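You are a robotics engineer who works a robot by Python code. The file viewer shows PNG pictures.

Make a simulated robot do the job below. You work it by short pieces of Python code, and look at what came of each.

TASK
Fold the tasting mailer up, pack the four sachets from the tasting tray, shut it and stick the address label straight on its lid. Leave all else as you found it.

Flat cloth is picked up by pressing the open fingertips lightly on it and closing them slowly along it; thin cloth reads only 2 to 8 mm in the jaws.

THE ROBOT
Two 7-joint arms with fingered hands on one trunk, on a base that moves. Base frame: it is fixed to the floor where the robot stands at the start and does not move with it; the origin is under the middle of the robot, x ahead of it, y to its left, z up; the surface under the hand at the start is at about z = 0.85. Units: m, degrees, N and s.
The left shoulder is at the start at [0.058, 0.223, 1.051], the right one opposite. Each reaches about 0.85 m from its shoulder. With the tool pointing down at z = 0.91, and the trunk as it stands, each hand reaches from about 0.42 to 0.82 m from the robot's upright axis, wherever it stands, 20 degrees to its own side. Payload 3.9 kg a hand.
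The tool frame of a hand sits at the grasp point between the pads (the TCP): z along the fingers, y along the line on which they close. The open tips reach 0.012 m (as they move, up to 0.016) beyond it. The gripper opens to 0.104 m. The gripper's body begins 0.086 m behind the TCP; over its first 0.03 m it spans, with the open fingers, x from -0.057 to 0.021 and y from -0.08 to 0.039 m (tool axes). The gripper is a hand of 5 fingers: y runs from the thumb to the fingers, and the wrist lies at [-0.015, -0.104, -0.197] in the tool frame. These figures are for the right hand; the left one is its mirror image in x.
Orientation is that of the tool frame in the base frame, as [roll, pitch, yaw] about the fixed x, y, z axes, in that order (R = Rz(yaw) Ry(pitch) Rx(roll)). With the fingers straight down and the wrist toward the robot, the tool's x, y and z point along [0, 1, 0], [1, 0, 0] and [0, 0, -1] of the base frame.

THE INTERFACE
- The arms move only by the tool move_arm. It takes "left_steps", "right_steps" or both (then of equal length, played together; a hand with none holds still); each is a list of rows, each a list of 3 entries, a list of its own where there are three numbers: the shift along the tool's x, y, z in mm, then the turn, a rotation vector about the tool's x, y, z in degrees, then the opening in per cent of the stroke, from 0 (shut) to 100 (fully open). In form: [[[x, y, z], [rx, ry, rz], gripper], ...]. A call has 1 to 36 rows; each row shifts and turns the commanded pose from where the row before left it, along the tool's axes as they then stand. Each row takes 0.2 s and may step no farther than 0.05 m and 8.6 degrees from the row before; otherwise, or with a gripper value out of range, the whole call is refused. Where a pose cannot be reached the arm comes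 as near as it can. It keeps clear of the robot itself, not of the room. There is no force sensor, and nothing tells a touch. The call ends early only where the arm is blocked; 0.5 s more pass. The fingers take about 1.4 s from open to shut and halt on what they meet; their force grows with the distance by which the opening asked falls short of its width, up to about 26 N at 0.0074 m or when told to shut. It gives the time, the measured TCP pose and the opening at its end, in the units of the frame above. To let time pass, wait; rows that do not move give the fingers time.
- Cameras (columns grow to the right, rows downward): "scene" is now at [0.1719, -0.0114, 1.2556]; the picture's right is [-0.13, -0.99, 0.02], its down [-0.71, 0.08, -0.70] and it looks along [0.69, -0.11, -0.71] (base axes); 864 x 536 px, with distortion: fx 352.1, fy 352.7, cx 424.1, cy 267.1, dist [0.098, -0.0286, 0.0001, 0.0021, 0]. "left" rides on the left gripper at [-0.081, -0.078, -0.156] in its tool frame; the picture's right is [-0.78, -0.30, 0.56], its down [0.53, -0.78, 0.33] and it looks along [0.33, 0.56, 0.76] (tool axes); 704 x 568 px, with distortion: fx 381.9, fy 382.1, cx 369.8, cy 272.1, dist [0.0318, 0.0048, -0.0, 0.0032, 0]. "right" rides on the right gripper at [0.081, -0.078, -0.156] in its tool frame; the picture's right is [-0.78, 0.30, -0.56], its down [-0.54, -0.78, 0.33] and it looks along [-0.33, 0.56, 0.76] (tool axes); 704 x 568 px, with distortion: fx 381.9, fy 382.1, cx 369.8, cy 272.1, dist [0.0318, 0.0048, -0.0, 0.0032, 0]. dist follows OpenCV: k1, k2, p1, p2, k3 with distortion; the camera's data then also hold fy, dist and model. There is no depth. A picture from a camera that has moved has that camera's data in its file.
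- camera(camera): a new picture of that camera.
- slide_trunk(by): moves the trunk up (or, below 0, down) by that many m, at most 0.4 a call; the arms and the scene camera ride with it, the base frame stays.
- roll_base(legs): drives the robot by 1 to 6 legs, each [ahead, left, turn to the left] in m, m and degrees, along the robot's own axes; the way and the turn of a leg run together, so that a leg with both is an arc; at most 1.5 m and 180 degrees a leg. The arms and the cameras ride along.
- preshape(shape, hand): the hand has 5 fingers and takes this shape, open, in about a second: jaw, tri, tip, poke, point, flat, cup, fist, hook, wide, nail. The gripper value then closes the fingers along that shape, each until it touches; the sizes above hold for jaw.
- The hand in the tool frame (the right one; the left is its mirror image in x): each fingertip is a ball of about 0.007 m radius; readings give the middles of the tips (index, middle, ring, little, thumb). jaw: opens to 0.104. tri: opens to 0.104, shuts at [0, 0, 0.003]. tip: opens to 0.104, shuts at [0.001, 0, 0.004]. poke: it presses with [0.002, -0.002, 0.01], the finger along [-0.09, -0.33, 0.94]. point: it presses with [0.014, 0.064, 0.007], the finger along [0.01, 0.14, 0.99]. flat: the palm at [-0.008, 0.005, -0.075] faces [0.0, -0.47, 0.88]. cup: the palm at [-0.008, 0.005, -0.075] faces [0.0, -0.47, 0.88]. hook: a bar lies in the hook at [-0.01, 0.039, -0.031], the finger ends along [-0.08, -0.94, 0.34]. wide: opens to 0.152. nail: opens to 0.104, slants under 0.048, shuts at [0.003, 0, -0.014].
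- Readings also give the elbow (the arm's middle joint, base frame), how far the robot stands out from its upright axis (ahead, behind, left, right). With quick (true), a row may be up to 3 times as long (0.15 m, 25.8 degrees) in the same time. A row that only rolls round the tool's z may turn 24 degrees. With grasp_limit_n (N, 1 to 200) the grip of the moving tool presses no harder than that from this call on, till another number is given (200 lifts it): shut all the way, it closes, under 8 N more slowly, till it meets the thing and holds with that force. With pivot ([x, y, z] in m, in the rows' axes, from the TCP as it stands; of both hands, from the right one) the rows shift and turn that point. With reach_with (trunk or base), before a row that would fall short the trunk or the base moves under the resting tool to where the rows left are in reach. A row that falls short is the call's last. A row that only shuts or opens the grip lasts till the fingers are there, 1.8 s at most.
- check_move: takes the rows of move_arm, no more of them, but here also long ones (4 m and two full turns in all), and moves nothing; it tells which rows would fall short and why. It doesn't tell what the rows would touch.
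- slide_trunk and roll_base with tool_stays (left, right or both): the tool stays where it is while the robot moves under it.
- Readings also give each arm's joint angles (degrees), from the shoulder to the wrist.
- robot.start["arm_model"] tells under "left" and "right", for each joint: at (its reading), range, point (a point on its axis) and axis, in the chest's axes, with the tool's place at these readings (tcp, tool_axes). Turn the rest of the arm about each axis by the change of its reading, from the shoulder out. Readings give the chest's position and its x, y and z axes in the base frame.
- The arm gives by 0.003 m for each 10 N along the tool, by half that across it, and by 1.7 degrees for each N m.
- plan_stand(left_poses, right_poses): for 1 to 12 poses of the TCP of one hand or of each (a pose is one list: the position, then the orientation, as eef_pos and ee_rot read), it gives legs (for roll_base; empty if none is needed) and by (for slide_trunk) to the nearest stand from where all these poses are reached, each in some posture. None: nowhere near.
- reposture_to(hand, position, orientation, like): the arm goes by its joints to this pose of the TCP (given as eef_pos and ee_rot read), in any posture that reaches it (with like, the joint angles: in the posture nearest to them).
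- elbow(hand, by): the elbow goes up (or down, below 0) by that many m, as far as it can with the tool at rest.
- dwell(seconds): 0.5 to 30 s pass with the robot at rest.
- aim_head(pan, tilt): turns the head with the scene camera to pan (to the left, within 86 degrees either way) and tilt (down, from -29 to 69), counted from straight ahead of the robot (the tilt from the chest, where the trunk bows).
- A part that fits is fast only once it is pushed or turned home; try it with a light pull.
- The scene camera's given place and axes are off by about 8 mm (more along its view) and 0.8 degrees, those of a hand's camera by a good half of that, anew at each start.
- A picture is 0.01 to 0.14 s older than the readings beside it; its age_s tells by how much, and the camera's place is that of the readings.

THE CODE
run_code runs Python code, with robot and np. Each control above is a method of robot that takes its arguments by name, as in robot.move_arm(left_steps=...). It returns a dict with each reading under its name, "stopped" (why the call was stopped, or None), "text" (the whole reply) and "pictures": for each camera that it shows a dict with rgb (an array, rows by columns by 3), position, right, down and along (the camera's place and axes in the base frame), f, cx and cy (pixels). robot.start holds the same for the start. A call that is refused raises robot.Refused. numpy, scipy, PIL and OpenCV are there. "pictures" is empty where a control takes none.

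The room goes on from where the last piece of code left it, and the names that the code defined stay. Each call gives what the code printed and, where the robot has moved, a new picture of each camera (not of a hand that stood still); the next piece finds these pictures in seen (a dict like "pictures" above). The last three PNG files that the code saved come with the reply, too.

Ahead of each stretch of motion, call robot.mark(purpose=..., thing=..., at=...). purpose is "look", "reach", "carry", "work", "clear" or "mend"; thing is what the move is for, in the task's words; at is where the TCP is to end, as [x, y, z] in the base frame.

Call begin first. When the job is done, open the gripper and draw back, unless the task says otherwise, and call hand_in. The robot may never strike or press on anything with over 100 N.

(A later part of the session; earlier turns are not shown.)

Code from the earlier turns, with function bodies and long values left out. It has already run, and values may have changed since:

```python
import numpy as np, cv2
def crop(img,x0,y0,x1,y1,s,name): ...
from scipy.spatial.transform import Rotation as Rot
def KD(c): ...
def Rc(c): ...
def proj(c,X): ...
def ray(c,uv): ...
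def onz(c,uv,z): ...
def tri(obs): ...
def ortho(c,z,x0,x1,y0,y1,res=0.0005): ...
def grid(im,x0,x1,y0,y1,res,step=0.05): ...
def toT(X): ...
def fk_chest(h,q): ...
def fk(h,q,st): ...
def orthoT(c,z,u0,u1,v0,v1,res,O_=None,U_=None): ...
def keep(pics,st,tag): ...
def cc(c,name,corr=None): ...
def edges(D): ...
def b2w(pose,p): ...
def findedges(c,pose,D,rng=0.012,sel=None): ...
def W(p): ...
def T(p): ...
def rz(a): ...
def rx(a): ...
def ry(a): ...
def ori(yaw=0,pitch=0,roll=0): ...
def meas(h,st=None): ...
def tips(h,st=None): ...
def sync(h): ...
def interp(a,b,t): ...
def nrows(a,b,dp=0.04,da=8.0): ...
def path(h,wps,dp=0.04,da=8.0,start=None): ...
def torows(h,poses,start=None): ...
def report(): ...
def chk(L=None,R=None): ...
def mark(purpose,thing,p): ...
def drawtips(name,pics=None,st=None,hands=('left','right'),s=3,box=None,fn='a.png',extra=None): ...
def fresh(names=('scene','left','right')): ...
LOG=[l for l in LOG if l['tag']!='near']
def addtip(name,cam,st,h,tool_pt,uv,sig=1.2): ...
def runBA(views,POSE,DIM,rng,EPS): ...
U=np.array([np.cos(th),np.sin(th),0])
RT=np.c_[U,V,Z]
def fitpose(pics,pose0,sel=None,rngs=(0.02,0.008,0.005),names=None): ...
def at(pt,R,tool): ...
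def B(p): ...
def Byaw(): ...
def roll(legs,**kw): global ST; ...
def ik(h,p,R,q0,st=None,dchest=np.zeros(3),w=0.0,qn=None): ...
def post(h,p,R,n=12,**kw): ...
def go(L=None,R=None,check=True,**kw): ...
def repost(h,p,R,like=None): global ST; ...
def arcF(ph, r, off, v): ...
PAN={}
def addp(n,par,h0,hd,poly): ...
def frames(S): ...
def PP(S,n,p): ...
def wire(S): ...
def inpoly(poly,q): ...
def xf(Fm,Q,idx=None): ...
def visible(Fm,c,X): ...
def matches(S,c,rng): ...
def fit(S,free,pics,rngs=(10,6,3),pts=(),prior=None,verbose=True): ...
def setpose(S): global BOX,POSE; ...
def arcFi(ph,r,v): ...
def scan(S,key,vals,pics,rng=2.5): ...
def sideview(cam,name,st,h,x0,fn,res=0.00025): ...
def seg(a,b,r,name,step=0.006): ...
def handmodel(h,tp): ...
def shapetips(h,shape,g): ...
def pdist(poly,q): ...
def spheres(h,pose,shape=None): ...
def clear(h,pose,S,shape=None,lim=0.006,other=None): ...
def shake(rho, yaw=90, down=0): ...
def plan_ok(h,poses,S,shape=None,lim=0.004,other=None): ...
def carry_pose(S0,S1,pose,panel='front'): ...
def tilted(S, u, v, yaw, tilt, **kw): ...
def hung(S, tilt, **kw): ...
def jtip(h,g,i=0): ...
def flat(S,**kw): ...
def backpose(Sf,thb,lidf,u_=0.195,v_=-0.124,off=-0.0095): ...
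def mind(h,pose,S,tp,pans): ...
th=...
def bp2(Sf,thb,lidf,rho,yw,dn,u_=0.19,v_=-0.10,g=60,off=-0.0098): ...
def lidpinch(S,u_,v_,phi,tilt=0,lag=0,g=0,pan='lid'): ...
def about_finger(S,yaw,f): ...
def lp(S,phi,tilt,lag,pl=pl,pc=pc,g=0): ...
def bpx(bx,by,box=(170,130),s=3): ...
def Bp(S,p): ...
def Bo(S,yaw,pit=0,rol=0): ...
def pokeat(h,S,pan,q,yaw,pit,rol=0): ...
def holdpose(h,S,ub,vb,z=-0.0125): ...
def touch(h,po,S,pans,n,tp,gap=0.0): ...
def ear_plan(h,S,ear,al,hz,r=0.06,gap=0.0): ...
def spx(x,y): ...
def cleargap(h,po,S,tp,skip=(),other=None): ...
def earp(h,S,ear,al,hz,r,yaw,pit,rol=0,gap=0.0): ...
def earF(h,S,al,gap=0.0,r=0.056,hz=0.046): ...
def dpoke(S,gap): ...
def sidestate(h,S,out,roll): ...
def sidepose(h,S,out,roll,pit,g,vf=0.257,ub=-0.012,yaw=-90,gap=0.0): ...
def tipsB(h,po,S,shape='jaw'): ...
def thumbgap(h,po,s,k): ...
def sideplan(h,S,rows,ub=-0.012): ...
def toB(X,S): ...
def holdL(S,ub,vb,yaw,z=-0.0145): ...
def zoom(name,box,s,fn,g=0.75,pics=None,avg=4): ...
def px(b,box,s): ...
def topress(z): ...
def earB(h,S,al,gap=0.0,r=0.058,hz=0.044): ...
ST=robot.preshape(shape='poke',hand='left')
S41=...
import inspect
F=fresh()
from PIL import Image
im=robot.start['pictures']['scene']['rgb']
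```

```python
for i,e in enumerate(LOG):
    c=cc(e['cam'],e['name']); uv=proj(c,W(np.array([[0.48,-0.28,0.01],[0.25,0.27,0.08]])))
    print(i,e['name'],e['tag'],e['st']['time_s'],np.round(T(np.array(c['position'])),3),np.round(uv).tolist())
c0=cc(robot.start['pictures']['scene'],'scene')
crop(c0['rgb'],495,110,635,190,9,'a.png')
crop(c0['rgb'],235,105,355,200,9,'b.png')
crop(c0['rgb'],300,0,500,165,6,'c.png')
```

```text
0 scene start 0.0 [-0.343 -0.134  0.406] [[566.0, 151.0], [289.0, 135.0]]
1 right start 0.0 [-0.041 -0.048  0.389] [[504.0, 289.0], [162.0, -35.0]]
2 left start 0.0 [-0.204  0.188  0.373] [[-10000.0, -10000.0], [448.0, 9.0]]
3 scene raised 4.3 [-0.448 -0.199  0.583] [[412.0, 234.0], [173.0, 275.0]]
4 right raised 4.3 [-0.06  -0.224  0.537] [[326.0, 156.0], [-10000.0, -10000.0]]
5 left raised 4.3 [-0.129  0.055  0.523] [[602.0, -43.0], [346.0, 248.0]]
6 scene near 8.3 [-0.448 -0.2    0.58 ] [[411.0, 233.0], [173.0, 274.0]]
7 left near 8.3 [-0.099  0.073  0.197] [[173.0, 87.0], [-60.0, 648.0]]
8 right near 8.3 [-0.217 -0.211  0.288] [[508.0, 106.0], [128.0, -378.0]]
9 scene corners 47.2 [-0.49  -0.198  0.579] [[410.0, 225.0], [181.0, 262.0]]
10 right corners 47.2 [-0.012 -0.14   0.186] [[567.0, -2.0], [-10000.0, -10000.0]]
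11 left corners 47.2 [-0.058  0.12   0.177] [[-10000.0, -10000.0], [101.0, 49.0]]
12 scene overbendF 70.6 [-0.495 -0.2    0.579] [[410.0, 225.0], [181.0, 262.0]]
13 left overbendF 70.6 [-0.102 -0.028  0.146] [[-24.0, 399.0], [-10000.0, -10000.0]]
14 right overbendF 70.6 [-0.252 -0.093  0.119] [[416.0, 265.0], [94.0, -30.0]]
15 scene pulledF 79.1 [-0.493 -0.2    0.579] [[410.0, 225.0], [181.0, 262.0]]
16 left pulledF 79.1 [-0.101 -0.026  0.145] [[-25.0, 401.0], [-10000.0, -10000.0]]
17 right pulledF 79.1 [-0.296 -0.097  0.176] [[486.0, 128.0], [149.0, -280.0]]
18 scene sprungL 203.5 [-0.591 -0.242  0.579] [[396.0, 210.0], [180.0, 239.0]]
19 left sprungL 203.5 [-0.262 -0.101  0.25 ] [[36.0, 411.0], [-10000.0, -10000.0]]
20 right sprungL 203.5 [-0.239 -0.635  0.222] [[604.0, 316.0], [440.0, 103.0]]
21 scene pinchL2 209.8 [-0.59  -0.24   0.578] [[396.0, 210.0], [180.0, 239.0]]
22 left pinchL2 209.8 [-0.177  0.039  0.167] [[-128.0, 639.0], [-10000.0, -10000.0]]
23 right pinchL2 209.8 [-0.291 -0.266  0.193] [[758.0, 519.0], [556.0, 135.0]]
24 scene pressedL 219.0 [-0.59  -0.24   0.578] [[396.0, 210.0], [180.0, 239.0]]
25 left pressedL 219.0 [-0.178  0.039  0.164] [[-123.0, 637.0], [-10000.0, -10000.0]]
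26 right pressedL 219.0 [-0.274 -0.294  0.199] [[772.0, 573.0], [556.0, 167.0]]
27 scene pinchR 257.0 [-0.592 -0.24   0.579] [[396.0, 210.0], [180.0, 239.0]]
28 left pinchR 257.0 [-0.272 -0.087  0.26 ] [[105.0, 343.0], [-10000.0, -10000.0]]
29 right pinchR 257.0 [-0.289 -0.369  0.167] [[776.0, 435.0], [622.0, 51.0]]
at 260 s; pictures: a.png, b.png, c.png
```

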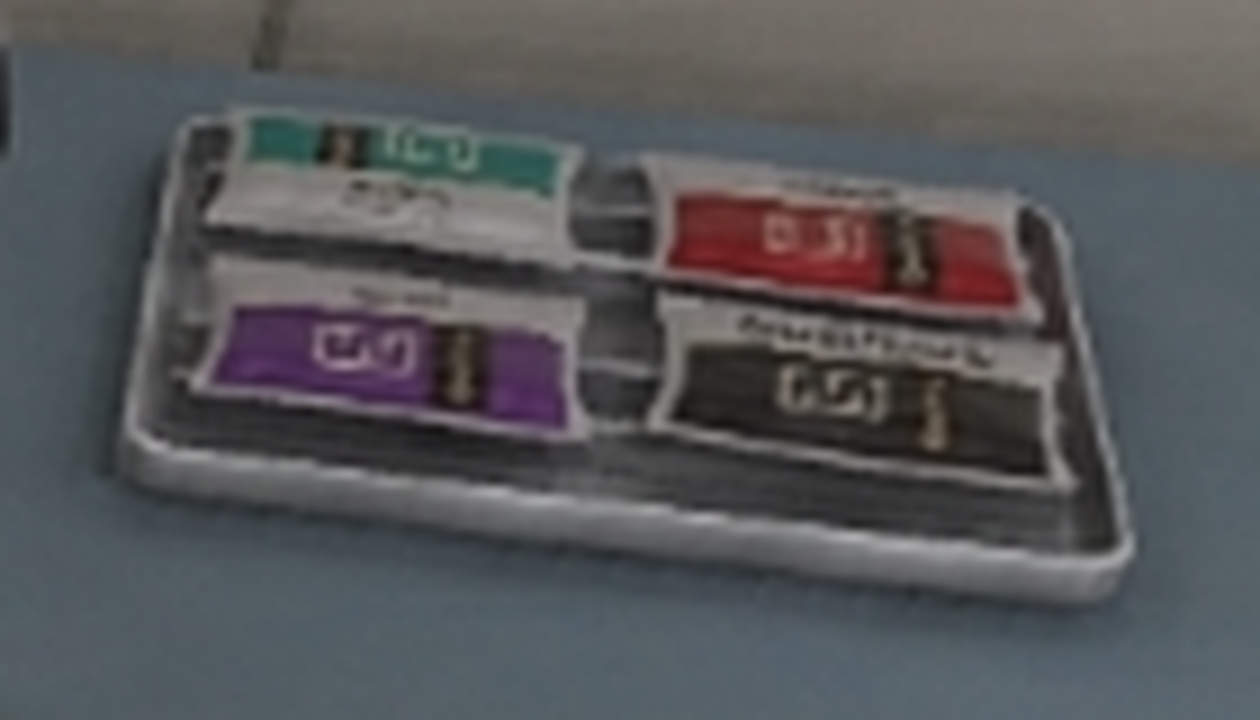

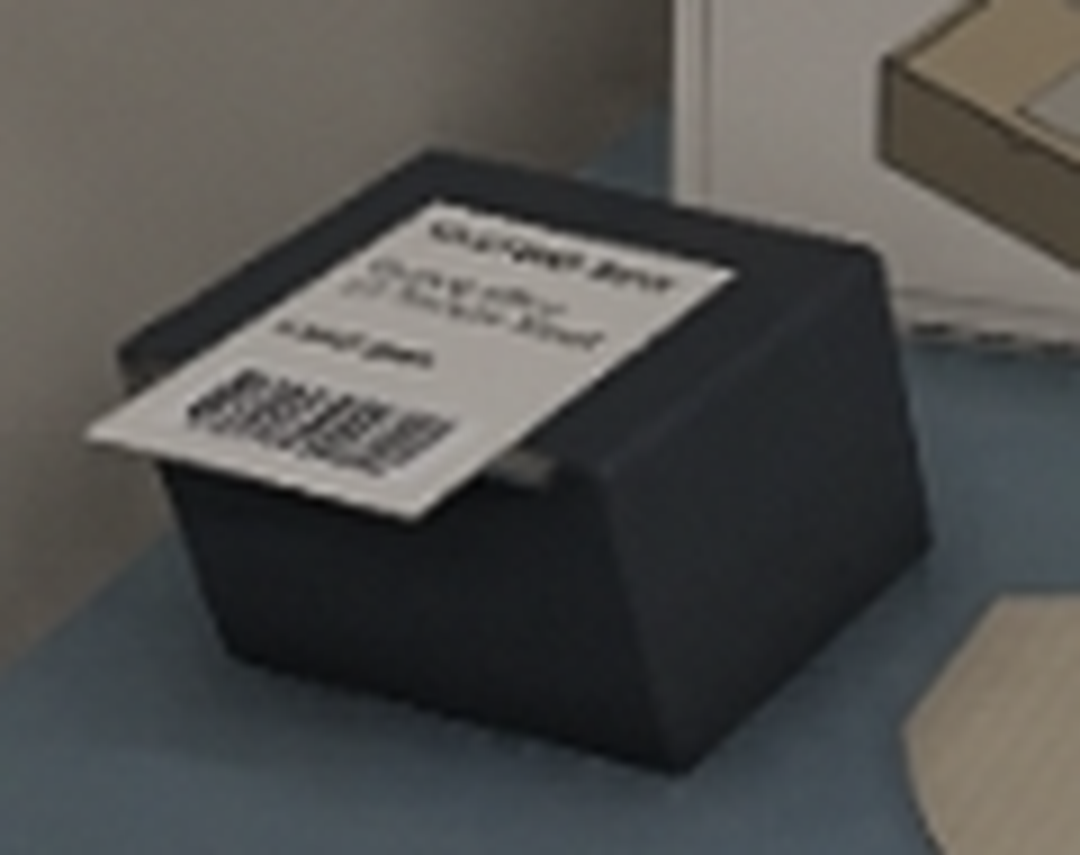

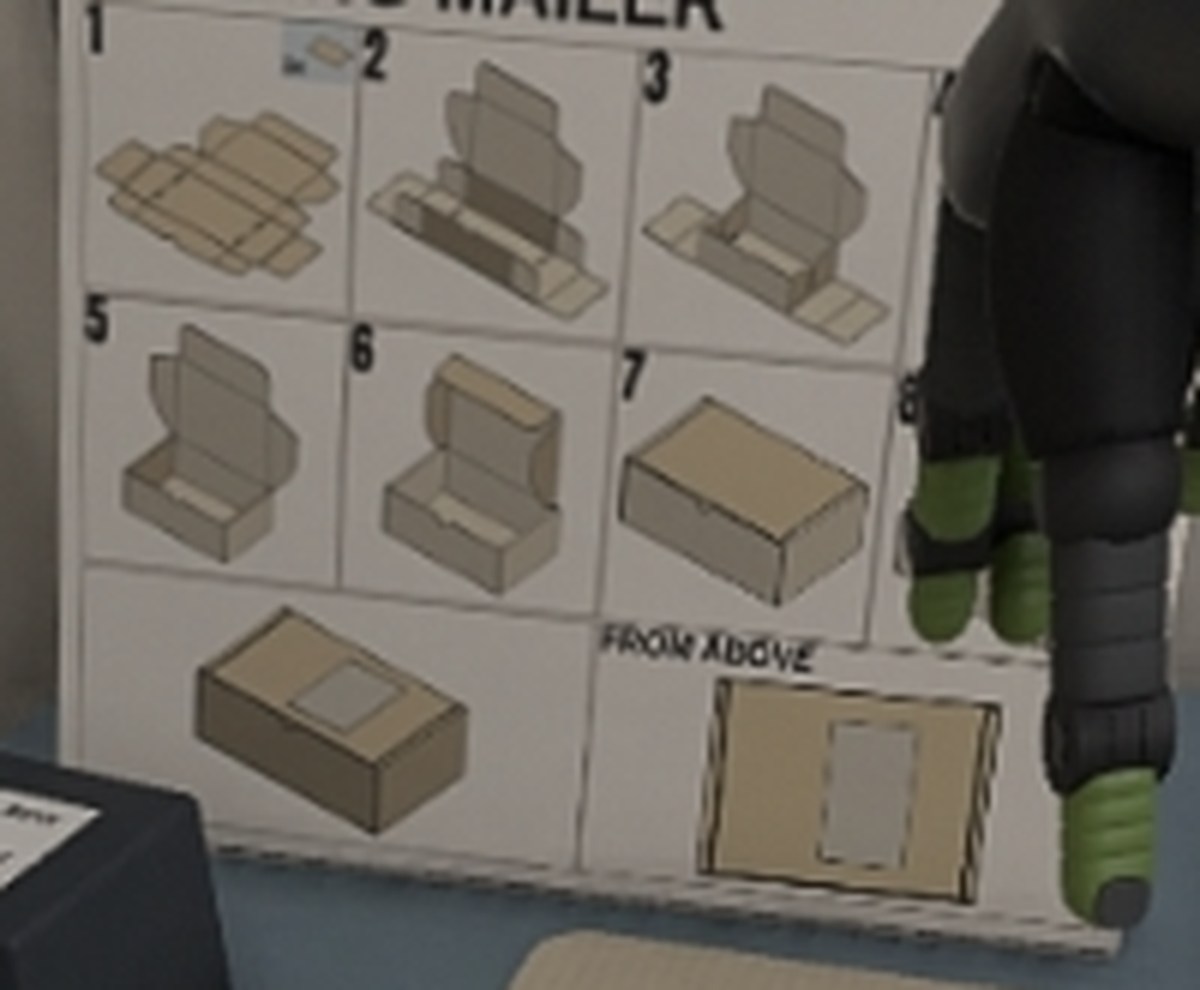

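```python
def lc(i): return cc(LOG[i]['cam'],LOG[i]['name'])
crop(lc(1)['rgb'],430,220,600,360,7,'a.png')
crop(lc(4)['rgb'],250,100,410,220,8,'b.png')
crop(lc(14)['rgb'],340,210,500,330,8,'c.png')
```

```text
at 260 s; pictures: a.png, b.png, c.png
```

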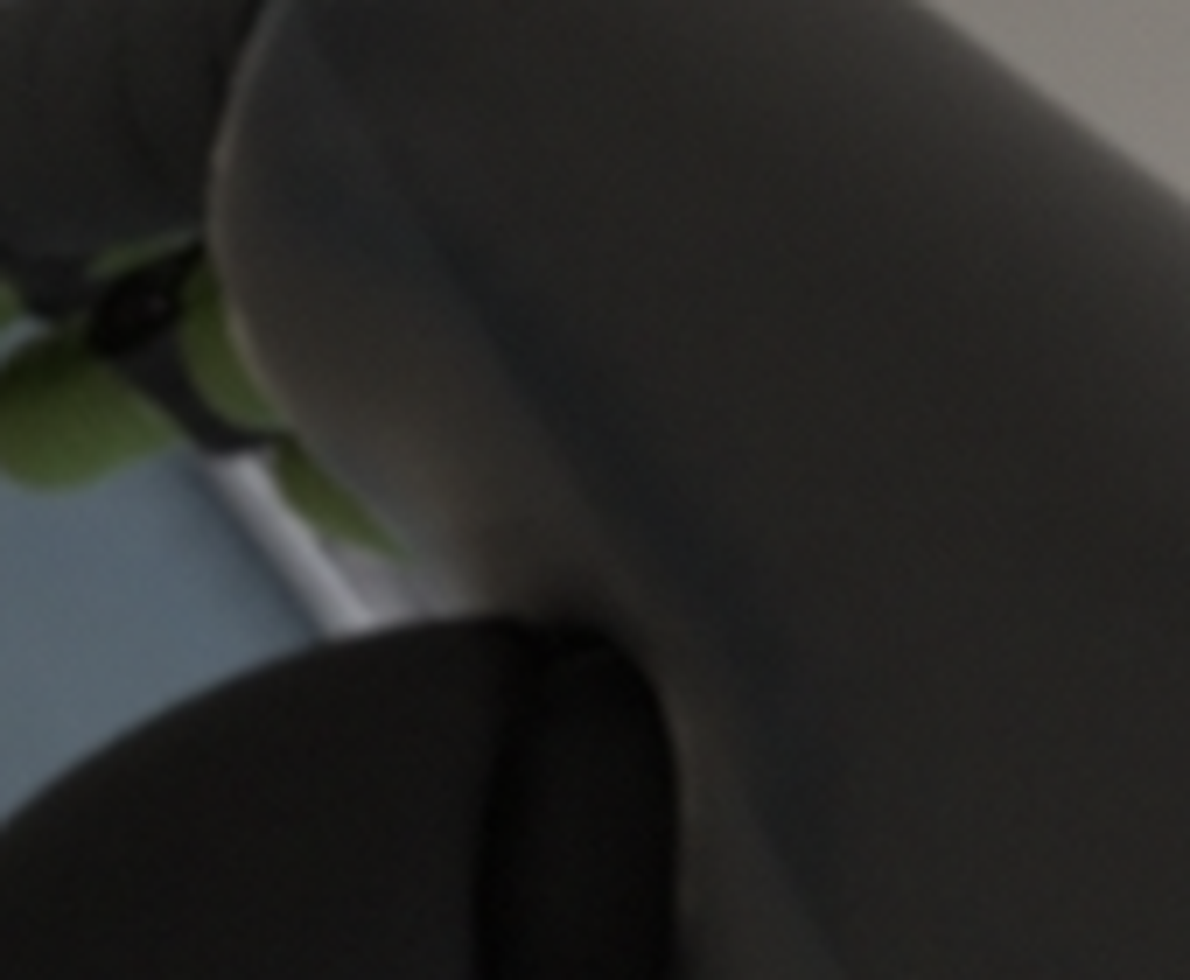

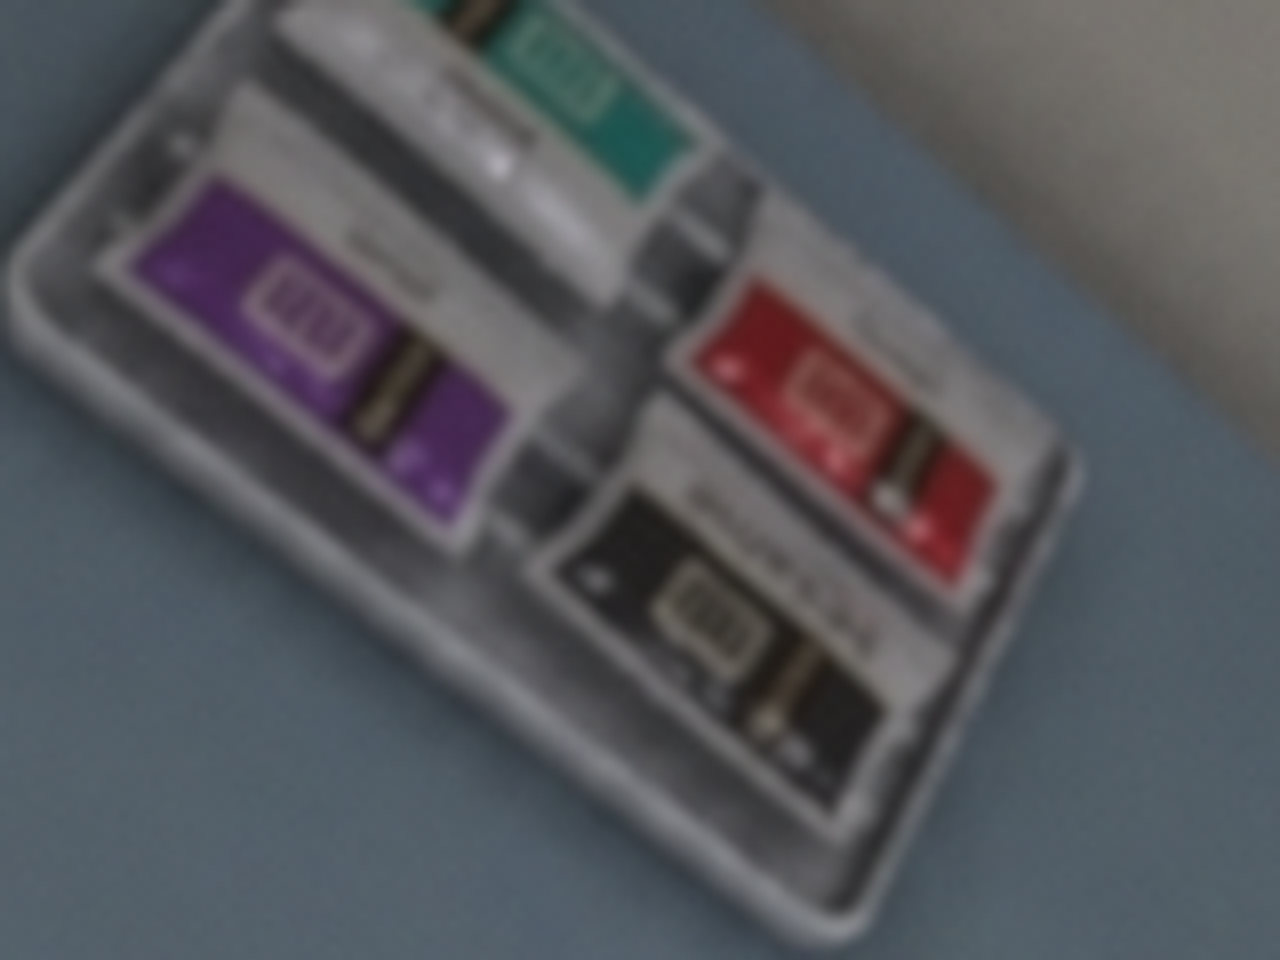

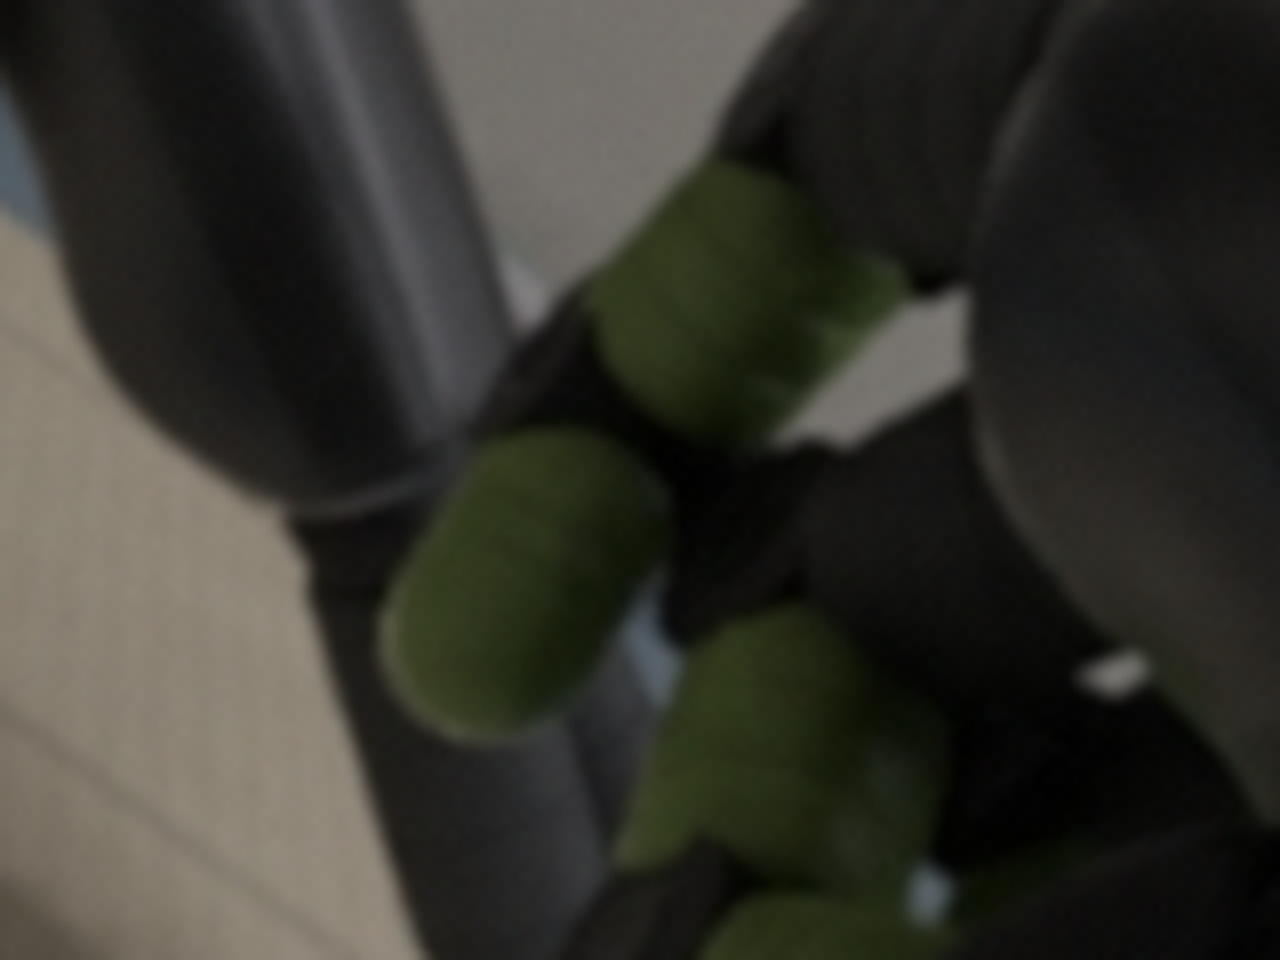

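```python
A=lambda x,y:(495+x/9-0.5,110+y/9-0.5); B=lambda x,y:(250+x/8-0.5,100+y/8-0.5)
cor={'pur NL':(A(192,388),B(98,268)),'pur NR':(A(585,438),B(462,555)),'pur FR':(A(588,298),B(585,352)),'pur FL':(A(210,255),B(243,80)),
'blk NL':(A(648,428),B(525,572)),'blk NR':(A(1075,490),B(842,838)),'blk FR':(A(1065,342),B(958,655)),'blk FL':(A(657,293),B(652,395)),
'red NL':(A(650,270),B(668,360)),'red NR':(A(1035,322),B(962,612)),'red FR':(A(1020,193),B(1058,425)),'red FL':(A(642,152),B(770,185)),
'teal NL':(A(205,222),B(275,22)),'teal NR':(A(570,262),B(608,305)),'teal FR':(A(583,148),B(715,132))}
for k,(a,b) in cor.items():
    X=tri([(lc(0),a),(lc(4),b)]); X=X[0] if isinstance(X,tuple) else X
    print(k,np.round(T(X),4), np.round(T(onz(lc(0),a,0.87)),4), np.round(T(onz(lc(4),b,0.87)),4))
```

```text
pur NL [ 0.4157 -0.1696  0.0236] [[ 0.4237 -0.1689  0.02  ]] [[ 0.4185 -0.1704  0.02  ]]
pur NR [ 0.4146 -0.2616  0.0233] [[ 0.4218 -0.2614  0.02  ]] [[ 0.4172 -0.2632  0.02  ]]
pur FR [ 0.4873 -0.2619  0.0235] [[ 0.4949 -0.2632  0.02  ]] [[ 0.4911 -0.2621  0.02  ]]
pur FL [ 0.4852 -0.1692  0.0245] [[ 0.4956 -0.1688  0.02  ]] [[ 0.4895 -0.1696  0.02  ]]
blk NL [ 0.4207 -0.2752  0.0246] [[ 0.4303 -0.276   0.02  ]] [[ 0.4246 -0.2765  0.02  ]]
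blk NR [ 0.416  -0.3677  0.0236] [[ 0.4232 -0.3701  0.02  ]] [[ 0.4194 -0.3686  0.02  ]]
blk FR [ 0.4844 -0.3724  0.0261] [[ 0.498  -0.3758  0.02  ]] [[ 0.4908 -0.3747  0.02  ]]
blk FL [ 0.4878 -0.2786  0.0261] [[ 0.5018 -0.2801  0.02  ]] [[ 0.494  -0.2801  0.02  ]]
red NL [ 0.5008 -0.2775  0.0258] [[ 0.5143 -0.2787  0.02  ]] [[ 0.5067 -0.2791  0.02  ]]
red NR [ 0.5008 -0.3691  0.0227] [[ 0.5072 -0.3698  0.02  ]] [[ 0.5035 -0.3709  0.02  ]]
red FR [ 0.5795 -0.3724  0.0208] [[ 0.5813 -0.3734  0.02  ]] [[ 0.5808 -0.3722  0.02  ]]
red FL [ 0.5741 -0.2773  0.0241] [[ 0.5843 -0.2784  0.02  ]] [[ 0.579  -0.2783  0.02  ]]
teal NL [ 0.5081 -0.1669  0.0224] [[ 0.5142 -0.1664  0.02  ]] [[ 0.5105 -0.1674  0.02  ]]
teal NR [ 0.5046 -0.2591  0.0238] [[ 0.514 -0.259  0.02 ]] [[ 0.5082 -0.2609  0.02  ]]
teal FR [ 0.5762 -0.261   0.0232] [[ 0.5832 -0.263   0.02  ]] [[ 0.5806 -0.2603  0.02  ]]
at 260 s; pictures: none, as the robot has not moved
```

```python
def poselist(p,R): return [*map(float,W(p)),*map(float,Rot.from_matrix(RT@R).as_euler('xyz',degrees=True))]
for pit in (0,15,30,45):
  for yaw in (0,):
    for h in ('right','left'):
        ps=[poselist([0.54,-0.324,0.025],ori(yaw,pit)),poselist([0.54,-0.214,0.025],ori(yaw,pit))]
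        r=robot.plan_stand(**{h+'_poses':ps}); print(pit,yaw,h,r['text'][:400].replace('\n',' | '))
print(ori(0,30))
print(robot.start['text'][:1800])
```

```text
0 0 right legs: None | by: None
0 0 left legs: None | by: None
15 0 right legs: [[0.3, -0.225, 0.0], [0.0, 0.0, 90.0]] | by: -0.2
15 0 left legs: [[0.375, -0.225, 0.0], [0.0, 0.0, -30.0]] | by: -0.1
30 0 right legs: [[0.3, -0.225, 0.0], [0.0, 0.0, 90.0]] | by: -0.2
30 0 left legs: [[0.375, -0.225, 0.0], [0.0, 0.0, -30.0]] | by: -0.1
45 0 right legs: [[0.3, -0.225, 0.0], [0.0, 0.0, 90.0]] | by: -0.2
45 0 left legs: [[0.375, -0.225, 0.0], [0.0, 0.0, -30.0]] | by: -0.1
[[ 0.         0.8660254  0.5      ]
 [ 1.         0.         0.       ]
 [ 0.         0.5       -0.8660254]]
time_s: 0.0
left_eef_pos: [0.5035, 0.3262, 1.0696]
left_ee_rot: [-179.9, 0.2, 90.1]
left_gripper_width: 0.1037
left_shape: jaw
left_fingertips: [[-0.0051, 0.0578, 0.0031], [0.011, 0.0593, 0.0046], [0.028, 0.0601, -0.0005], [0.0432, 0.0572, -0.0188], [-0.0005, -0.0595, 0.0019]]
left_joint angles: [88.0, 50.1, -27.4, 103.8, 64.4, -115.3, 31.3]
left_elbow: [0.2738, 0.472, 1.0237]
right_eef_pos: [0.5663, -0.1116, 1.0865]
right_ee_rot: [-179.9, 0.1, 90.0]
right_gripper_width: 0.1035
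right_shape: jaw
right_fingertips: [[0.0063, 0.0578, 0.0023], [-0.0116, 0.0588, 0.0042], [-0.0277, 0.0593, -0.0006], [-0.0436, 0.057, -0.0193], [-0.0004, -0.0584, 0.0018]]
right_joint angles: [111.7, 27.3, -63.2, 89.9, -112.7, 103.6, -125.4]
right_elbow: [0.3487, -0.3587, 1.1245]
trunk travel left (down, up): [-0.175, 0.216]
robot x, y, heading: [-0.0029, -0.0033, -0.3]
stands out: [0.642, 0.423, 0.55, 0.434]
chest position: [0.0208, 0.0016, 1.0576]
chest axes: [[0.9856, -0.0002, -0.1688], [0.0, 1.0, -0.0009], [0.1688, 0.0009, 0.9856]]
head pan, tilt: [-7.5, 35.7]
at 260 s; pictures: scene
```

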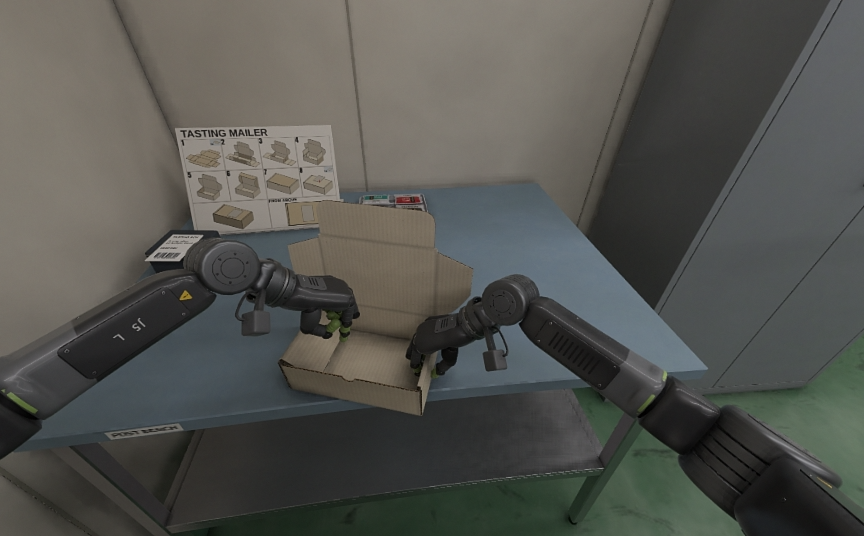

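```python
import time
def ps_(h,ps):
    r=robot.plan_stand(**{h+'_poses':[poselist(*p) for p in ps]})
    if r['legs'] is None: return None
    x,y,hd=ST['robot x, y, heading']; p=np.array([x,y]); 
    for a,l,t in r['legs']:
        c,s=np.cos(np.radians(hd)),np.sin(np.radians(hd)); p=p+[a*c-l*s,a*s+l*c]; hd+=t
    return np.round(T(np.r_[p,0.85])[:2],3).tolist(),round(hd-np.degrees(th),1),r['by'],r['legs']
t0=time.time()
for h in ('right','left'):
    for u in (0.2,0.3,0.4,0.45,0.5,0.54):
        print(h,u,ps_(h,[([u,-0.27,0.025],ori(0,0))]))
print(time.time()-t0)
```

```text
right 0.2 ([-0.392, -0.155], np.float64(-6380.1), 0.0, [[0.3, 0.075, 0.0]])
right 0.3 ([-0.318, -0.004], np.float64(-6380.1), -0.1, [[0.375, 0.225, 0.0]])
right 0.4 ([-0.319, 0.071], np.float64(-6350.1), -0.1, [[0.375, 0.3, 0.0], [0.0, 0.0, 30.0]])
right 0.45 ([-0.393, -0.08], np.float64(-6320.1), -0.1, [[0.3, 0.15, 0.0], [0.0, 0.0, 60.0]])
right 0.5 ([-0.319, 0.071], np.float64(-6350.1), -0.1, [[0.375, 0.3, 0.0], [0.0, 0.0, 30.0]])
right 0.54 None
left 0.2 ([-0.39, -0.38], np.float64(-6380.1), 0.0, [[0.3, -0.15, 0.0]])
left 0.3 ([-0.316, -0.304], np.float64(-6395.1), 0.0, [[0.375, -0.075, 0.0], [0.0, 0.0, -15.0]])
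left 0.4 ([-0.24, -0.454], np.float64(-6395.1), 0.0, [[0.45, -0.225, 0.0], [0.0, 0.0, -15.0]])
left 0.45 ([-0.315, -0.454], np.float64(-6410.1), -0.1, [[0.375, -0.225, 0.0], [0.0, 0.0, -30.0]])
left 0.5 ([-0.315, -0.454], np.float64(-6410.1), -0.1, [[0.375, -0.225, 0.0], [0.0, 0.0, -30.0]])
left 0.54 None
8.234418392181396
at 260 s; pictures: scene
```

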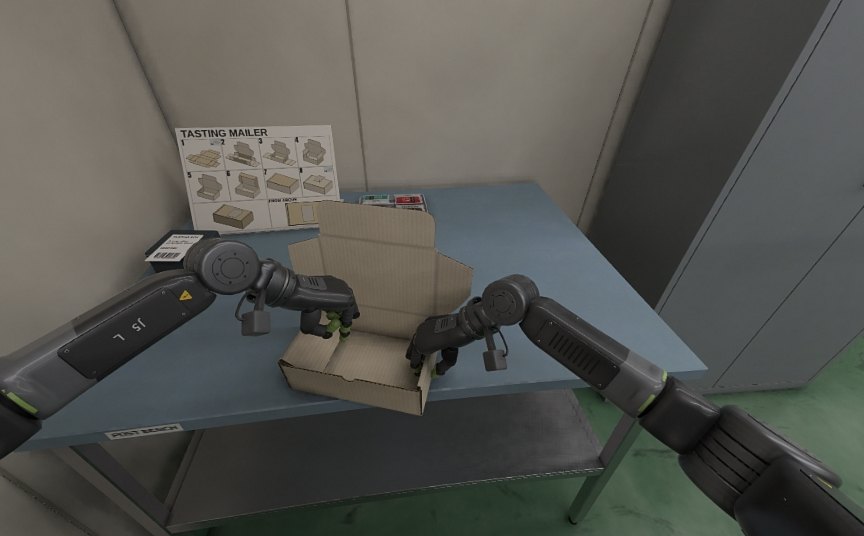

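```python
th=np.arctan2(U[1],U[0]); print(np.degrees(th))
for i,e in enumerate(LOG):
    c=lc(i); x,y,hd=e['st']['robot x, y, heading']; hd=np.radians(hd)
    P=np.array([[x+0.3*np.cos(hd),y+0.3*np.sin(hd),0.2],[x,y,0.3]])
    uv=proj(c,P); H,Wd=c['rgb'].shape[:2]
    if (uv[0]>0).all() and uv[0][0]<Wd+30 and uv[0][1]<H+30: print(i,e['name'],e['tag'],np.round(uv).tolist())
for k in F:
    c=cc(F[k],k); x,y,hd=ST['robot x, y, heading']; hd=np.radians(hd)
    print(k,proj(c,np.array([[x+0.3*np.cos(hd),y+0.3*np.sin(hd),0.2],[x,y,0.3]])).round())
im=np.concatenate([lc(i)['rgb'] for i in (2,20)],1); Image.fromarray(im).save('a.png')
```

```text
-20.72375212019058
0 scene start [[407.0, 556.0], [424.0, 812.0]]
4 right raised [[1.0, 533.0], [-10000.0, -10000.0]]
8 right near [[62.0, 459.0], [-10000.0, -10000.0]]
10 right corners [[43.0, 569.0], [-10000.0, -10000.0]]
13 left overbendF [[719.0, 297.0], [1089.0, 127.0]]
16 left pulledF [[720.0, 299.0], [1086.0, 128.0]]
19 left sprungL [[703.0, 350.0], [1049.0, 261.0]]
22 left pinchL2 [[619.0, 275.0], [760.0, 111.0]]
25 left pressedL [[622.0, 273.0], [765.0, 107.0]]
29 right pinchR [[15.0, 376.0], [-10000.0, -10000.0]]
scene [[408. 627.]
 [425. 867.]]
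left [[   764.    406.]
 [-10000. -10000.]]
right [[    21.    375.]
 [-10000. -10000.]]
at 260 s; pictures: a.png
```

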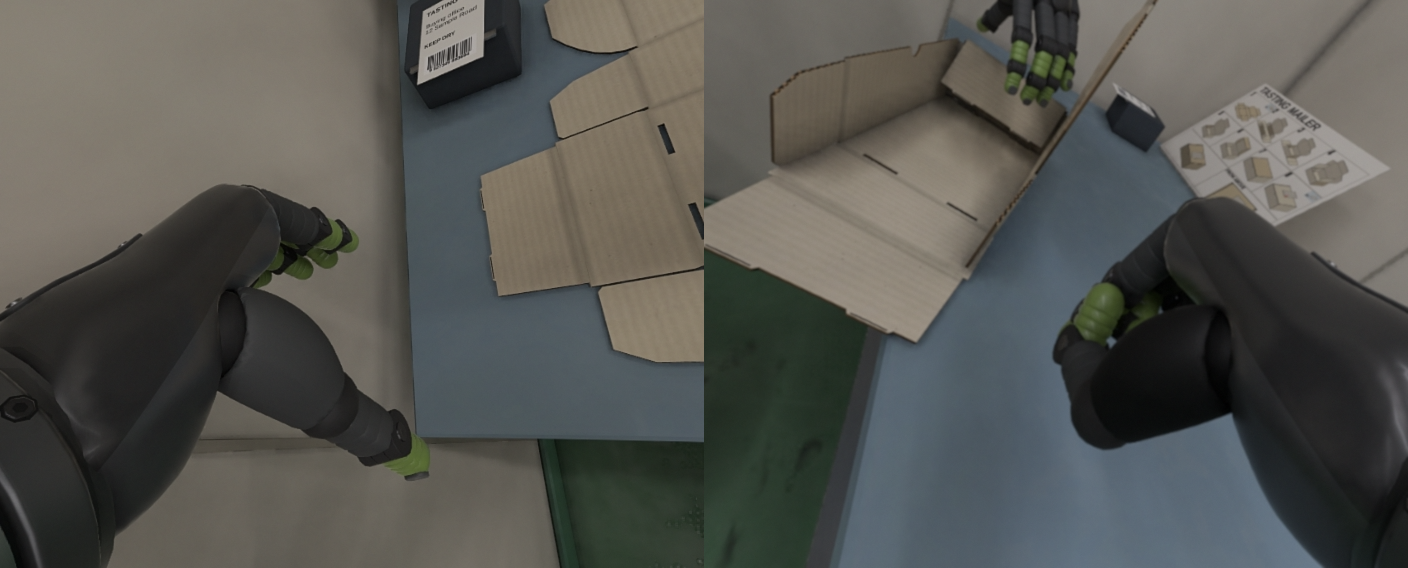

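```python
im=np.concatenate([lc(i)['rgb'] for i in (22,8)],1); Image.fromarray((255*(im/255.)**0.6).astype(np.uint8)).save('a.png')
crop(lc(2)['rgb'],465,160,545,305,8,'b.png')
crop(lc(20)['rgb'],0,240,240,350,6,'c.png')
```

```text
at 260 s; pictures: a.png, b.png, c.png
```

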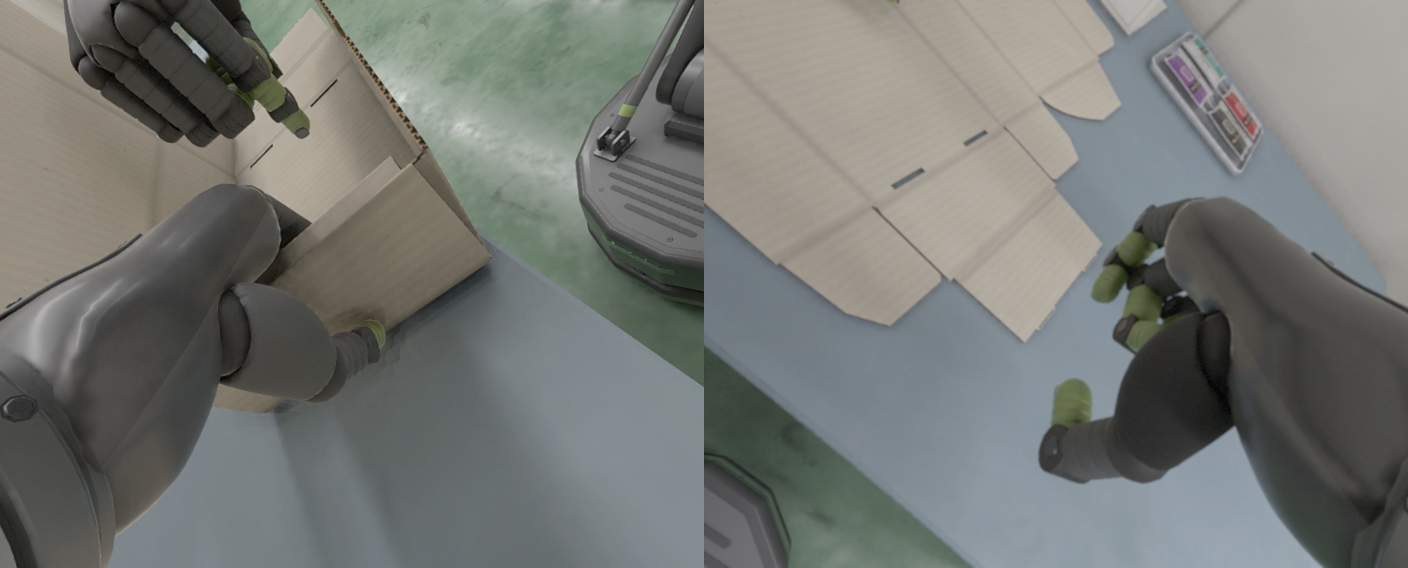

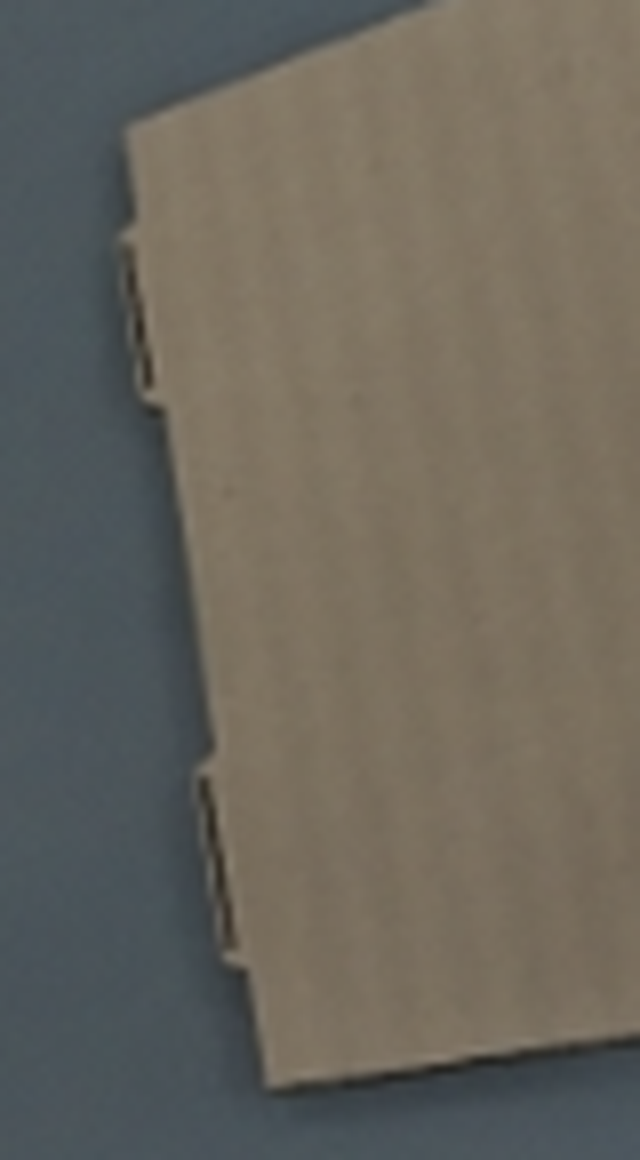

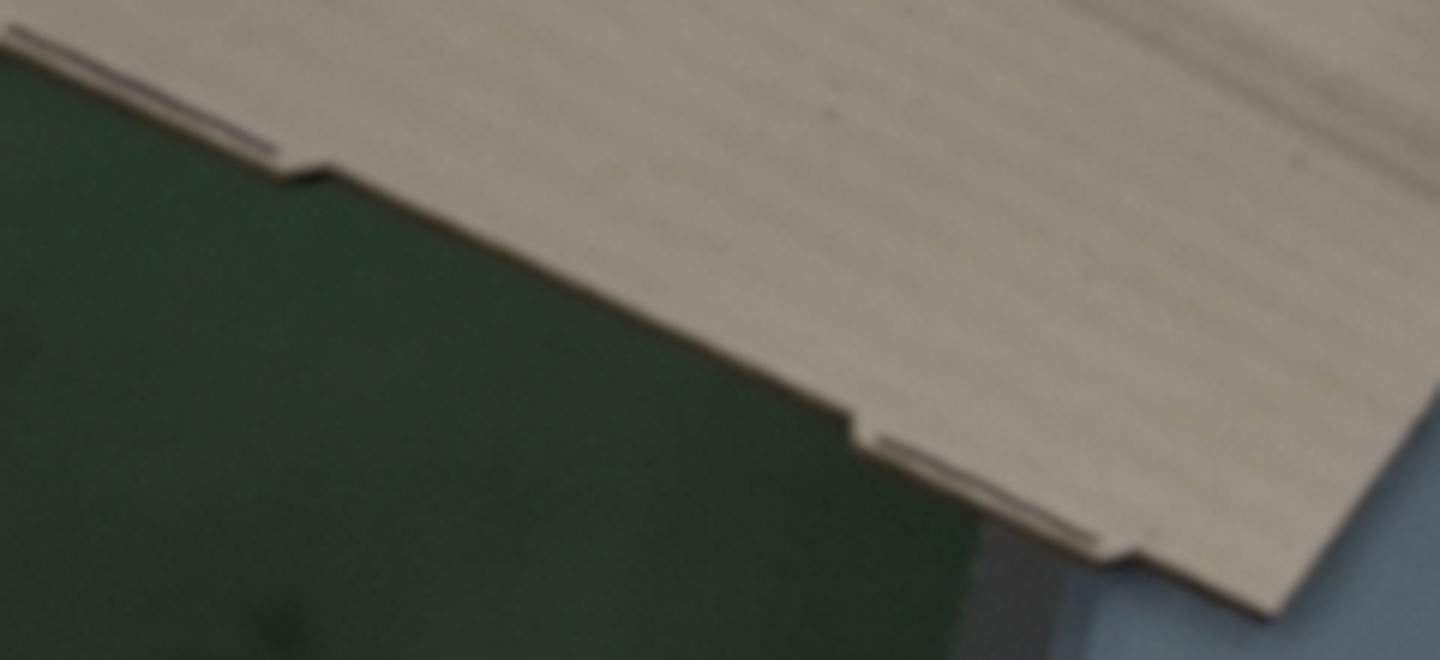

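```python
def g6(im,g=0.6): return (255*(im/255.)**g).astype(np.uint8)
a=g6(lc(22)['rgb'][0:330,540:704]); b=g6(lc(13)['rgb'][0:330+0,540:704]); c=g6(lc(19)['rgb'][100:430,540:704])
Image.fromarray(np.concatenate([a,b,c],1)).resize((492*3,330*3),Image.LANCZOS).save('a.png')
crop(g6(lc(18)['rgb']),0,360,720,536,2,'b.png')
crop(g6(lc(3)['rgb']),0,360,720,536,2,'c.png')
```

```text
at 260 s; pictures: a.png, b.png, c.png
```

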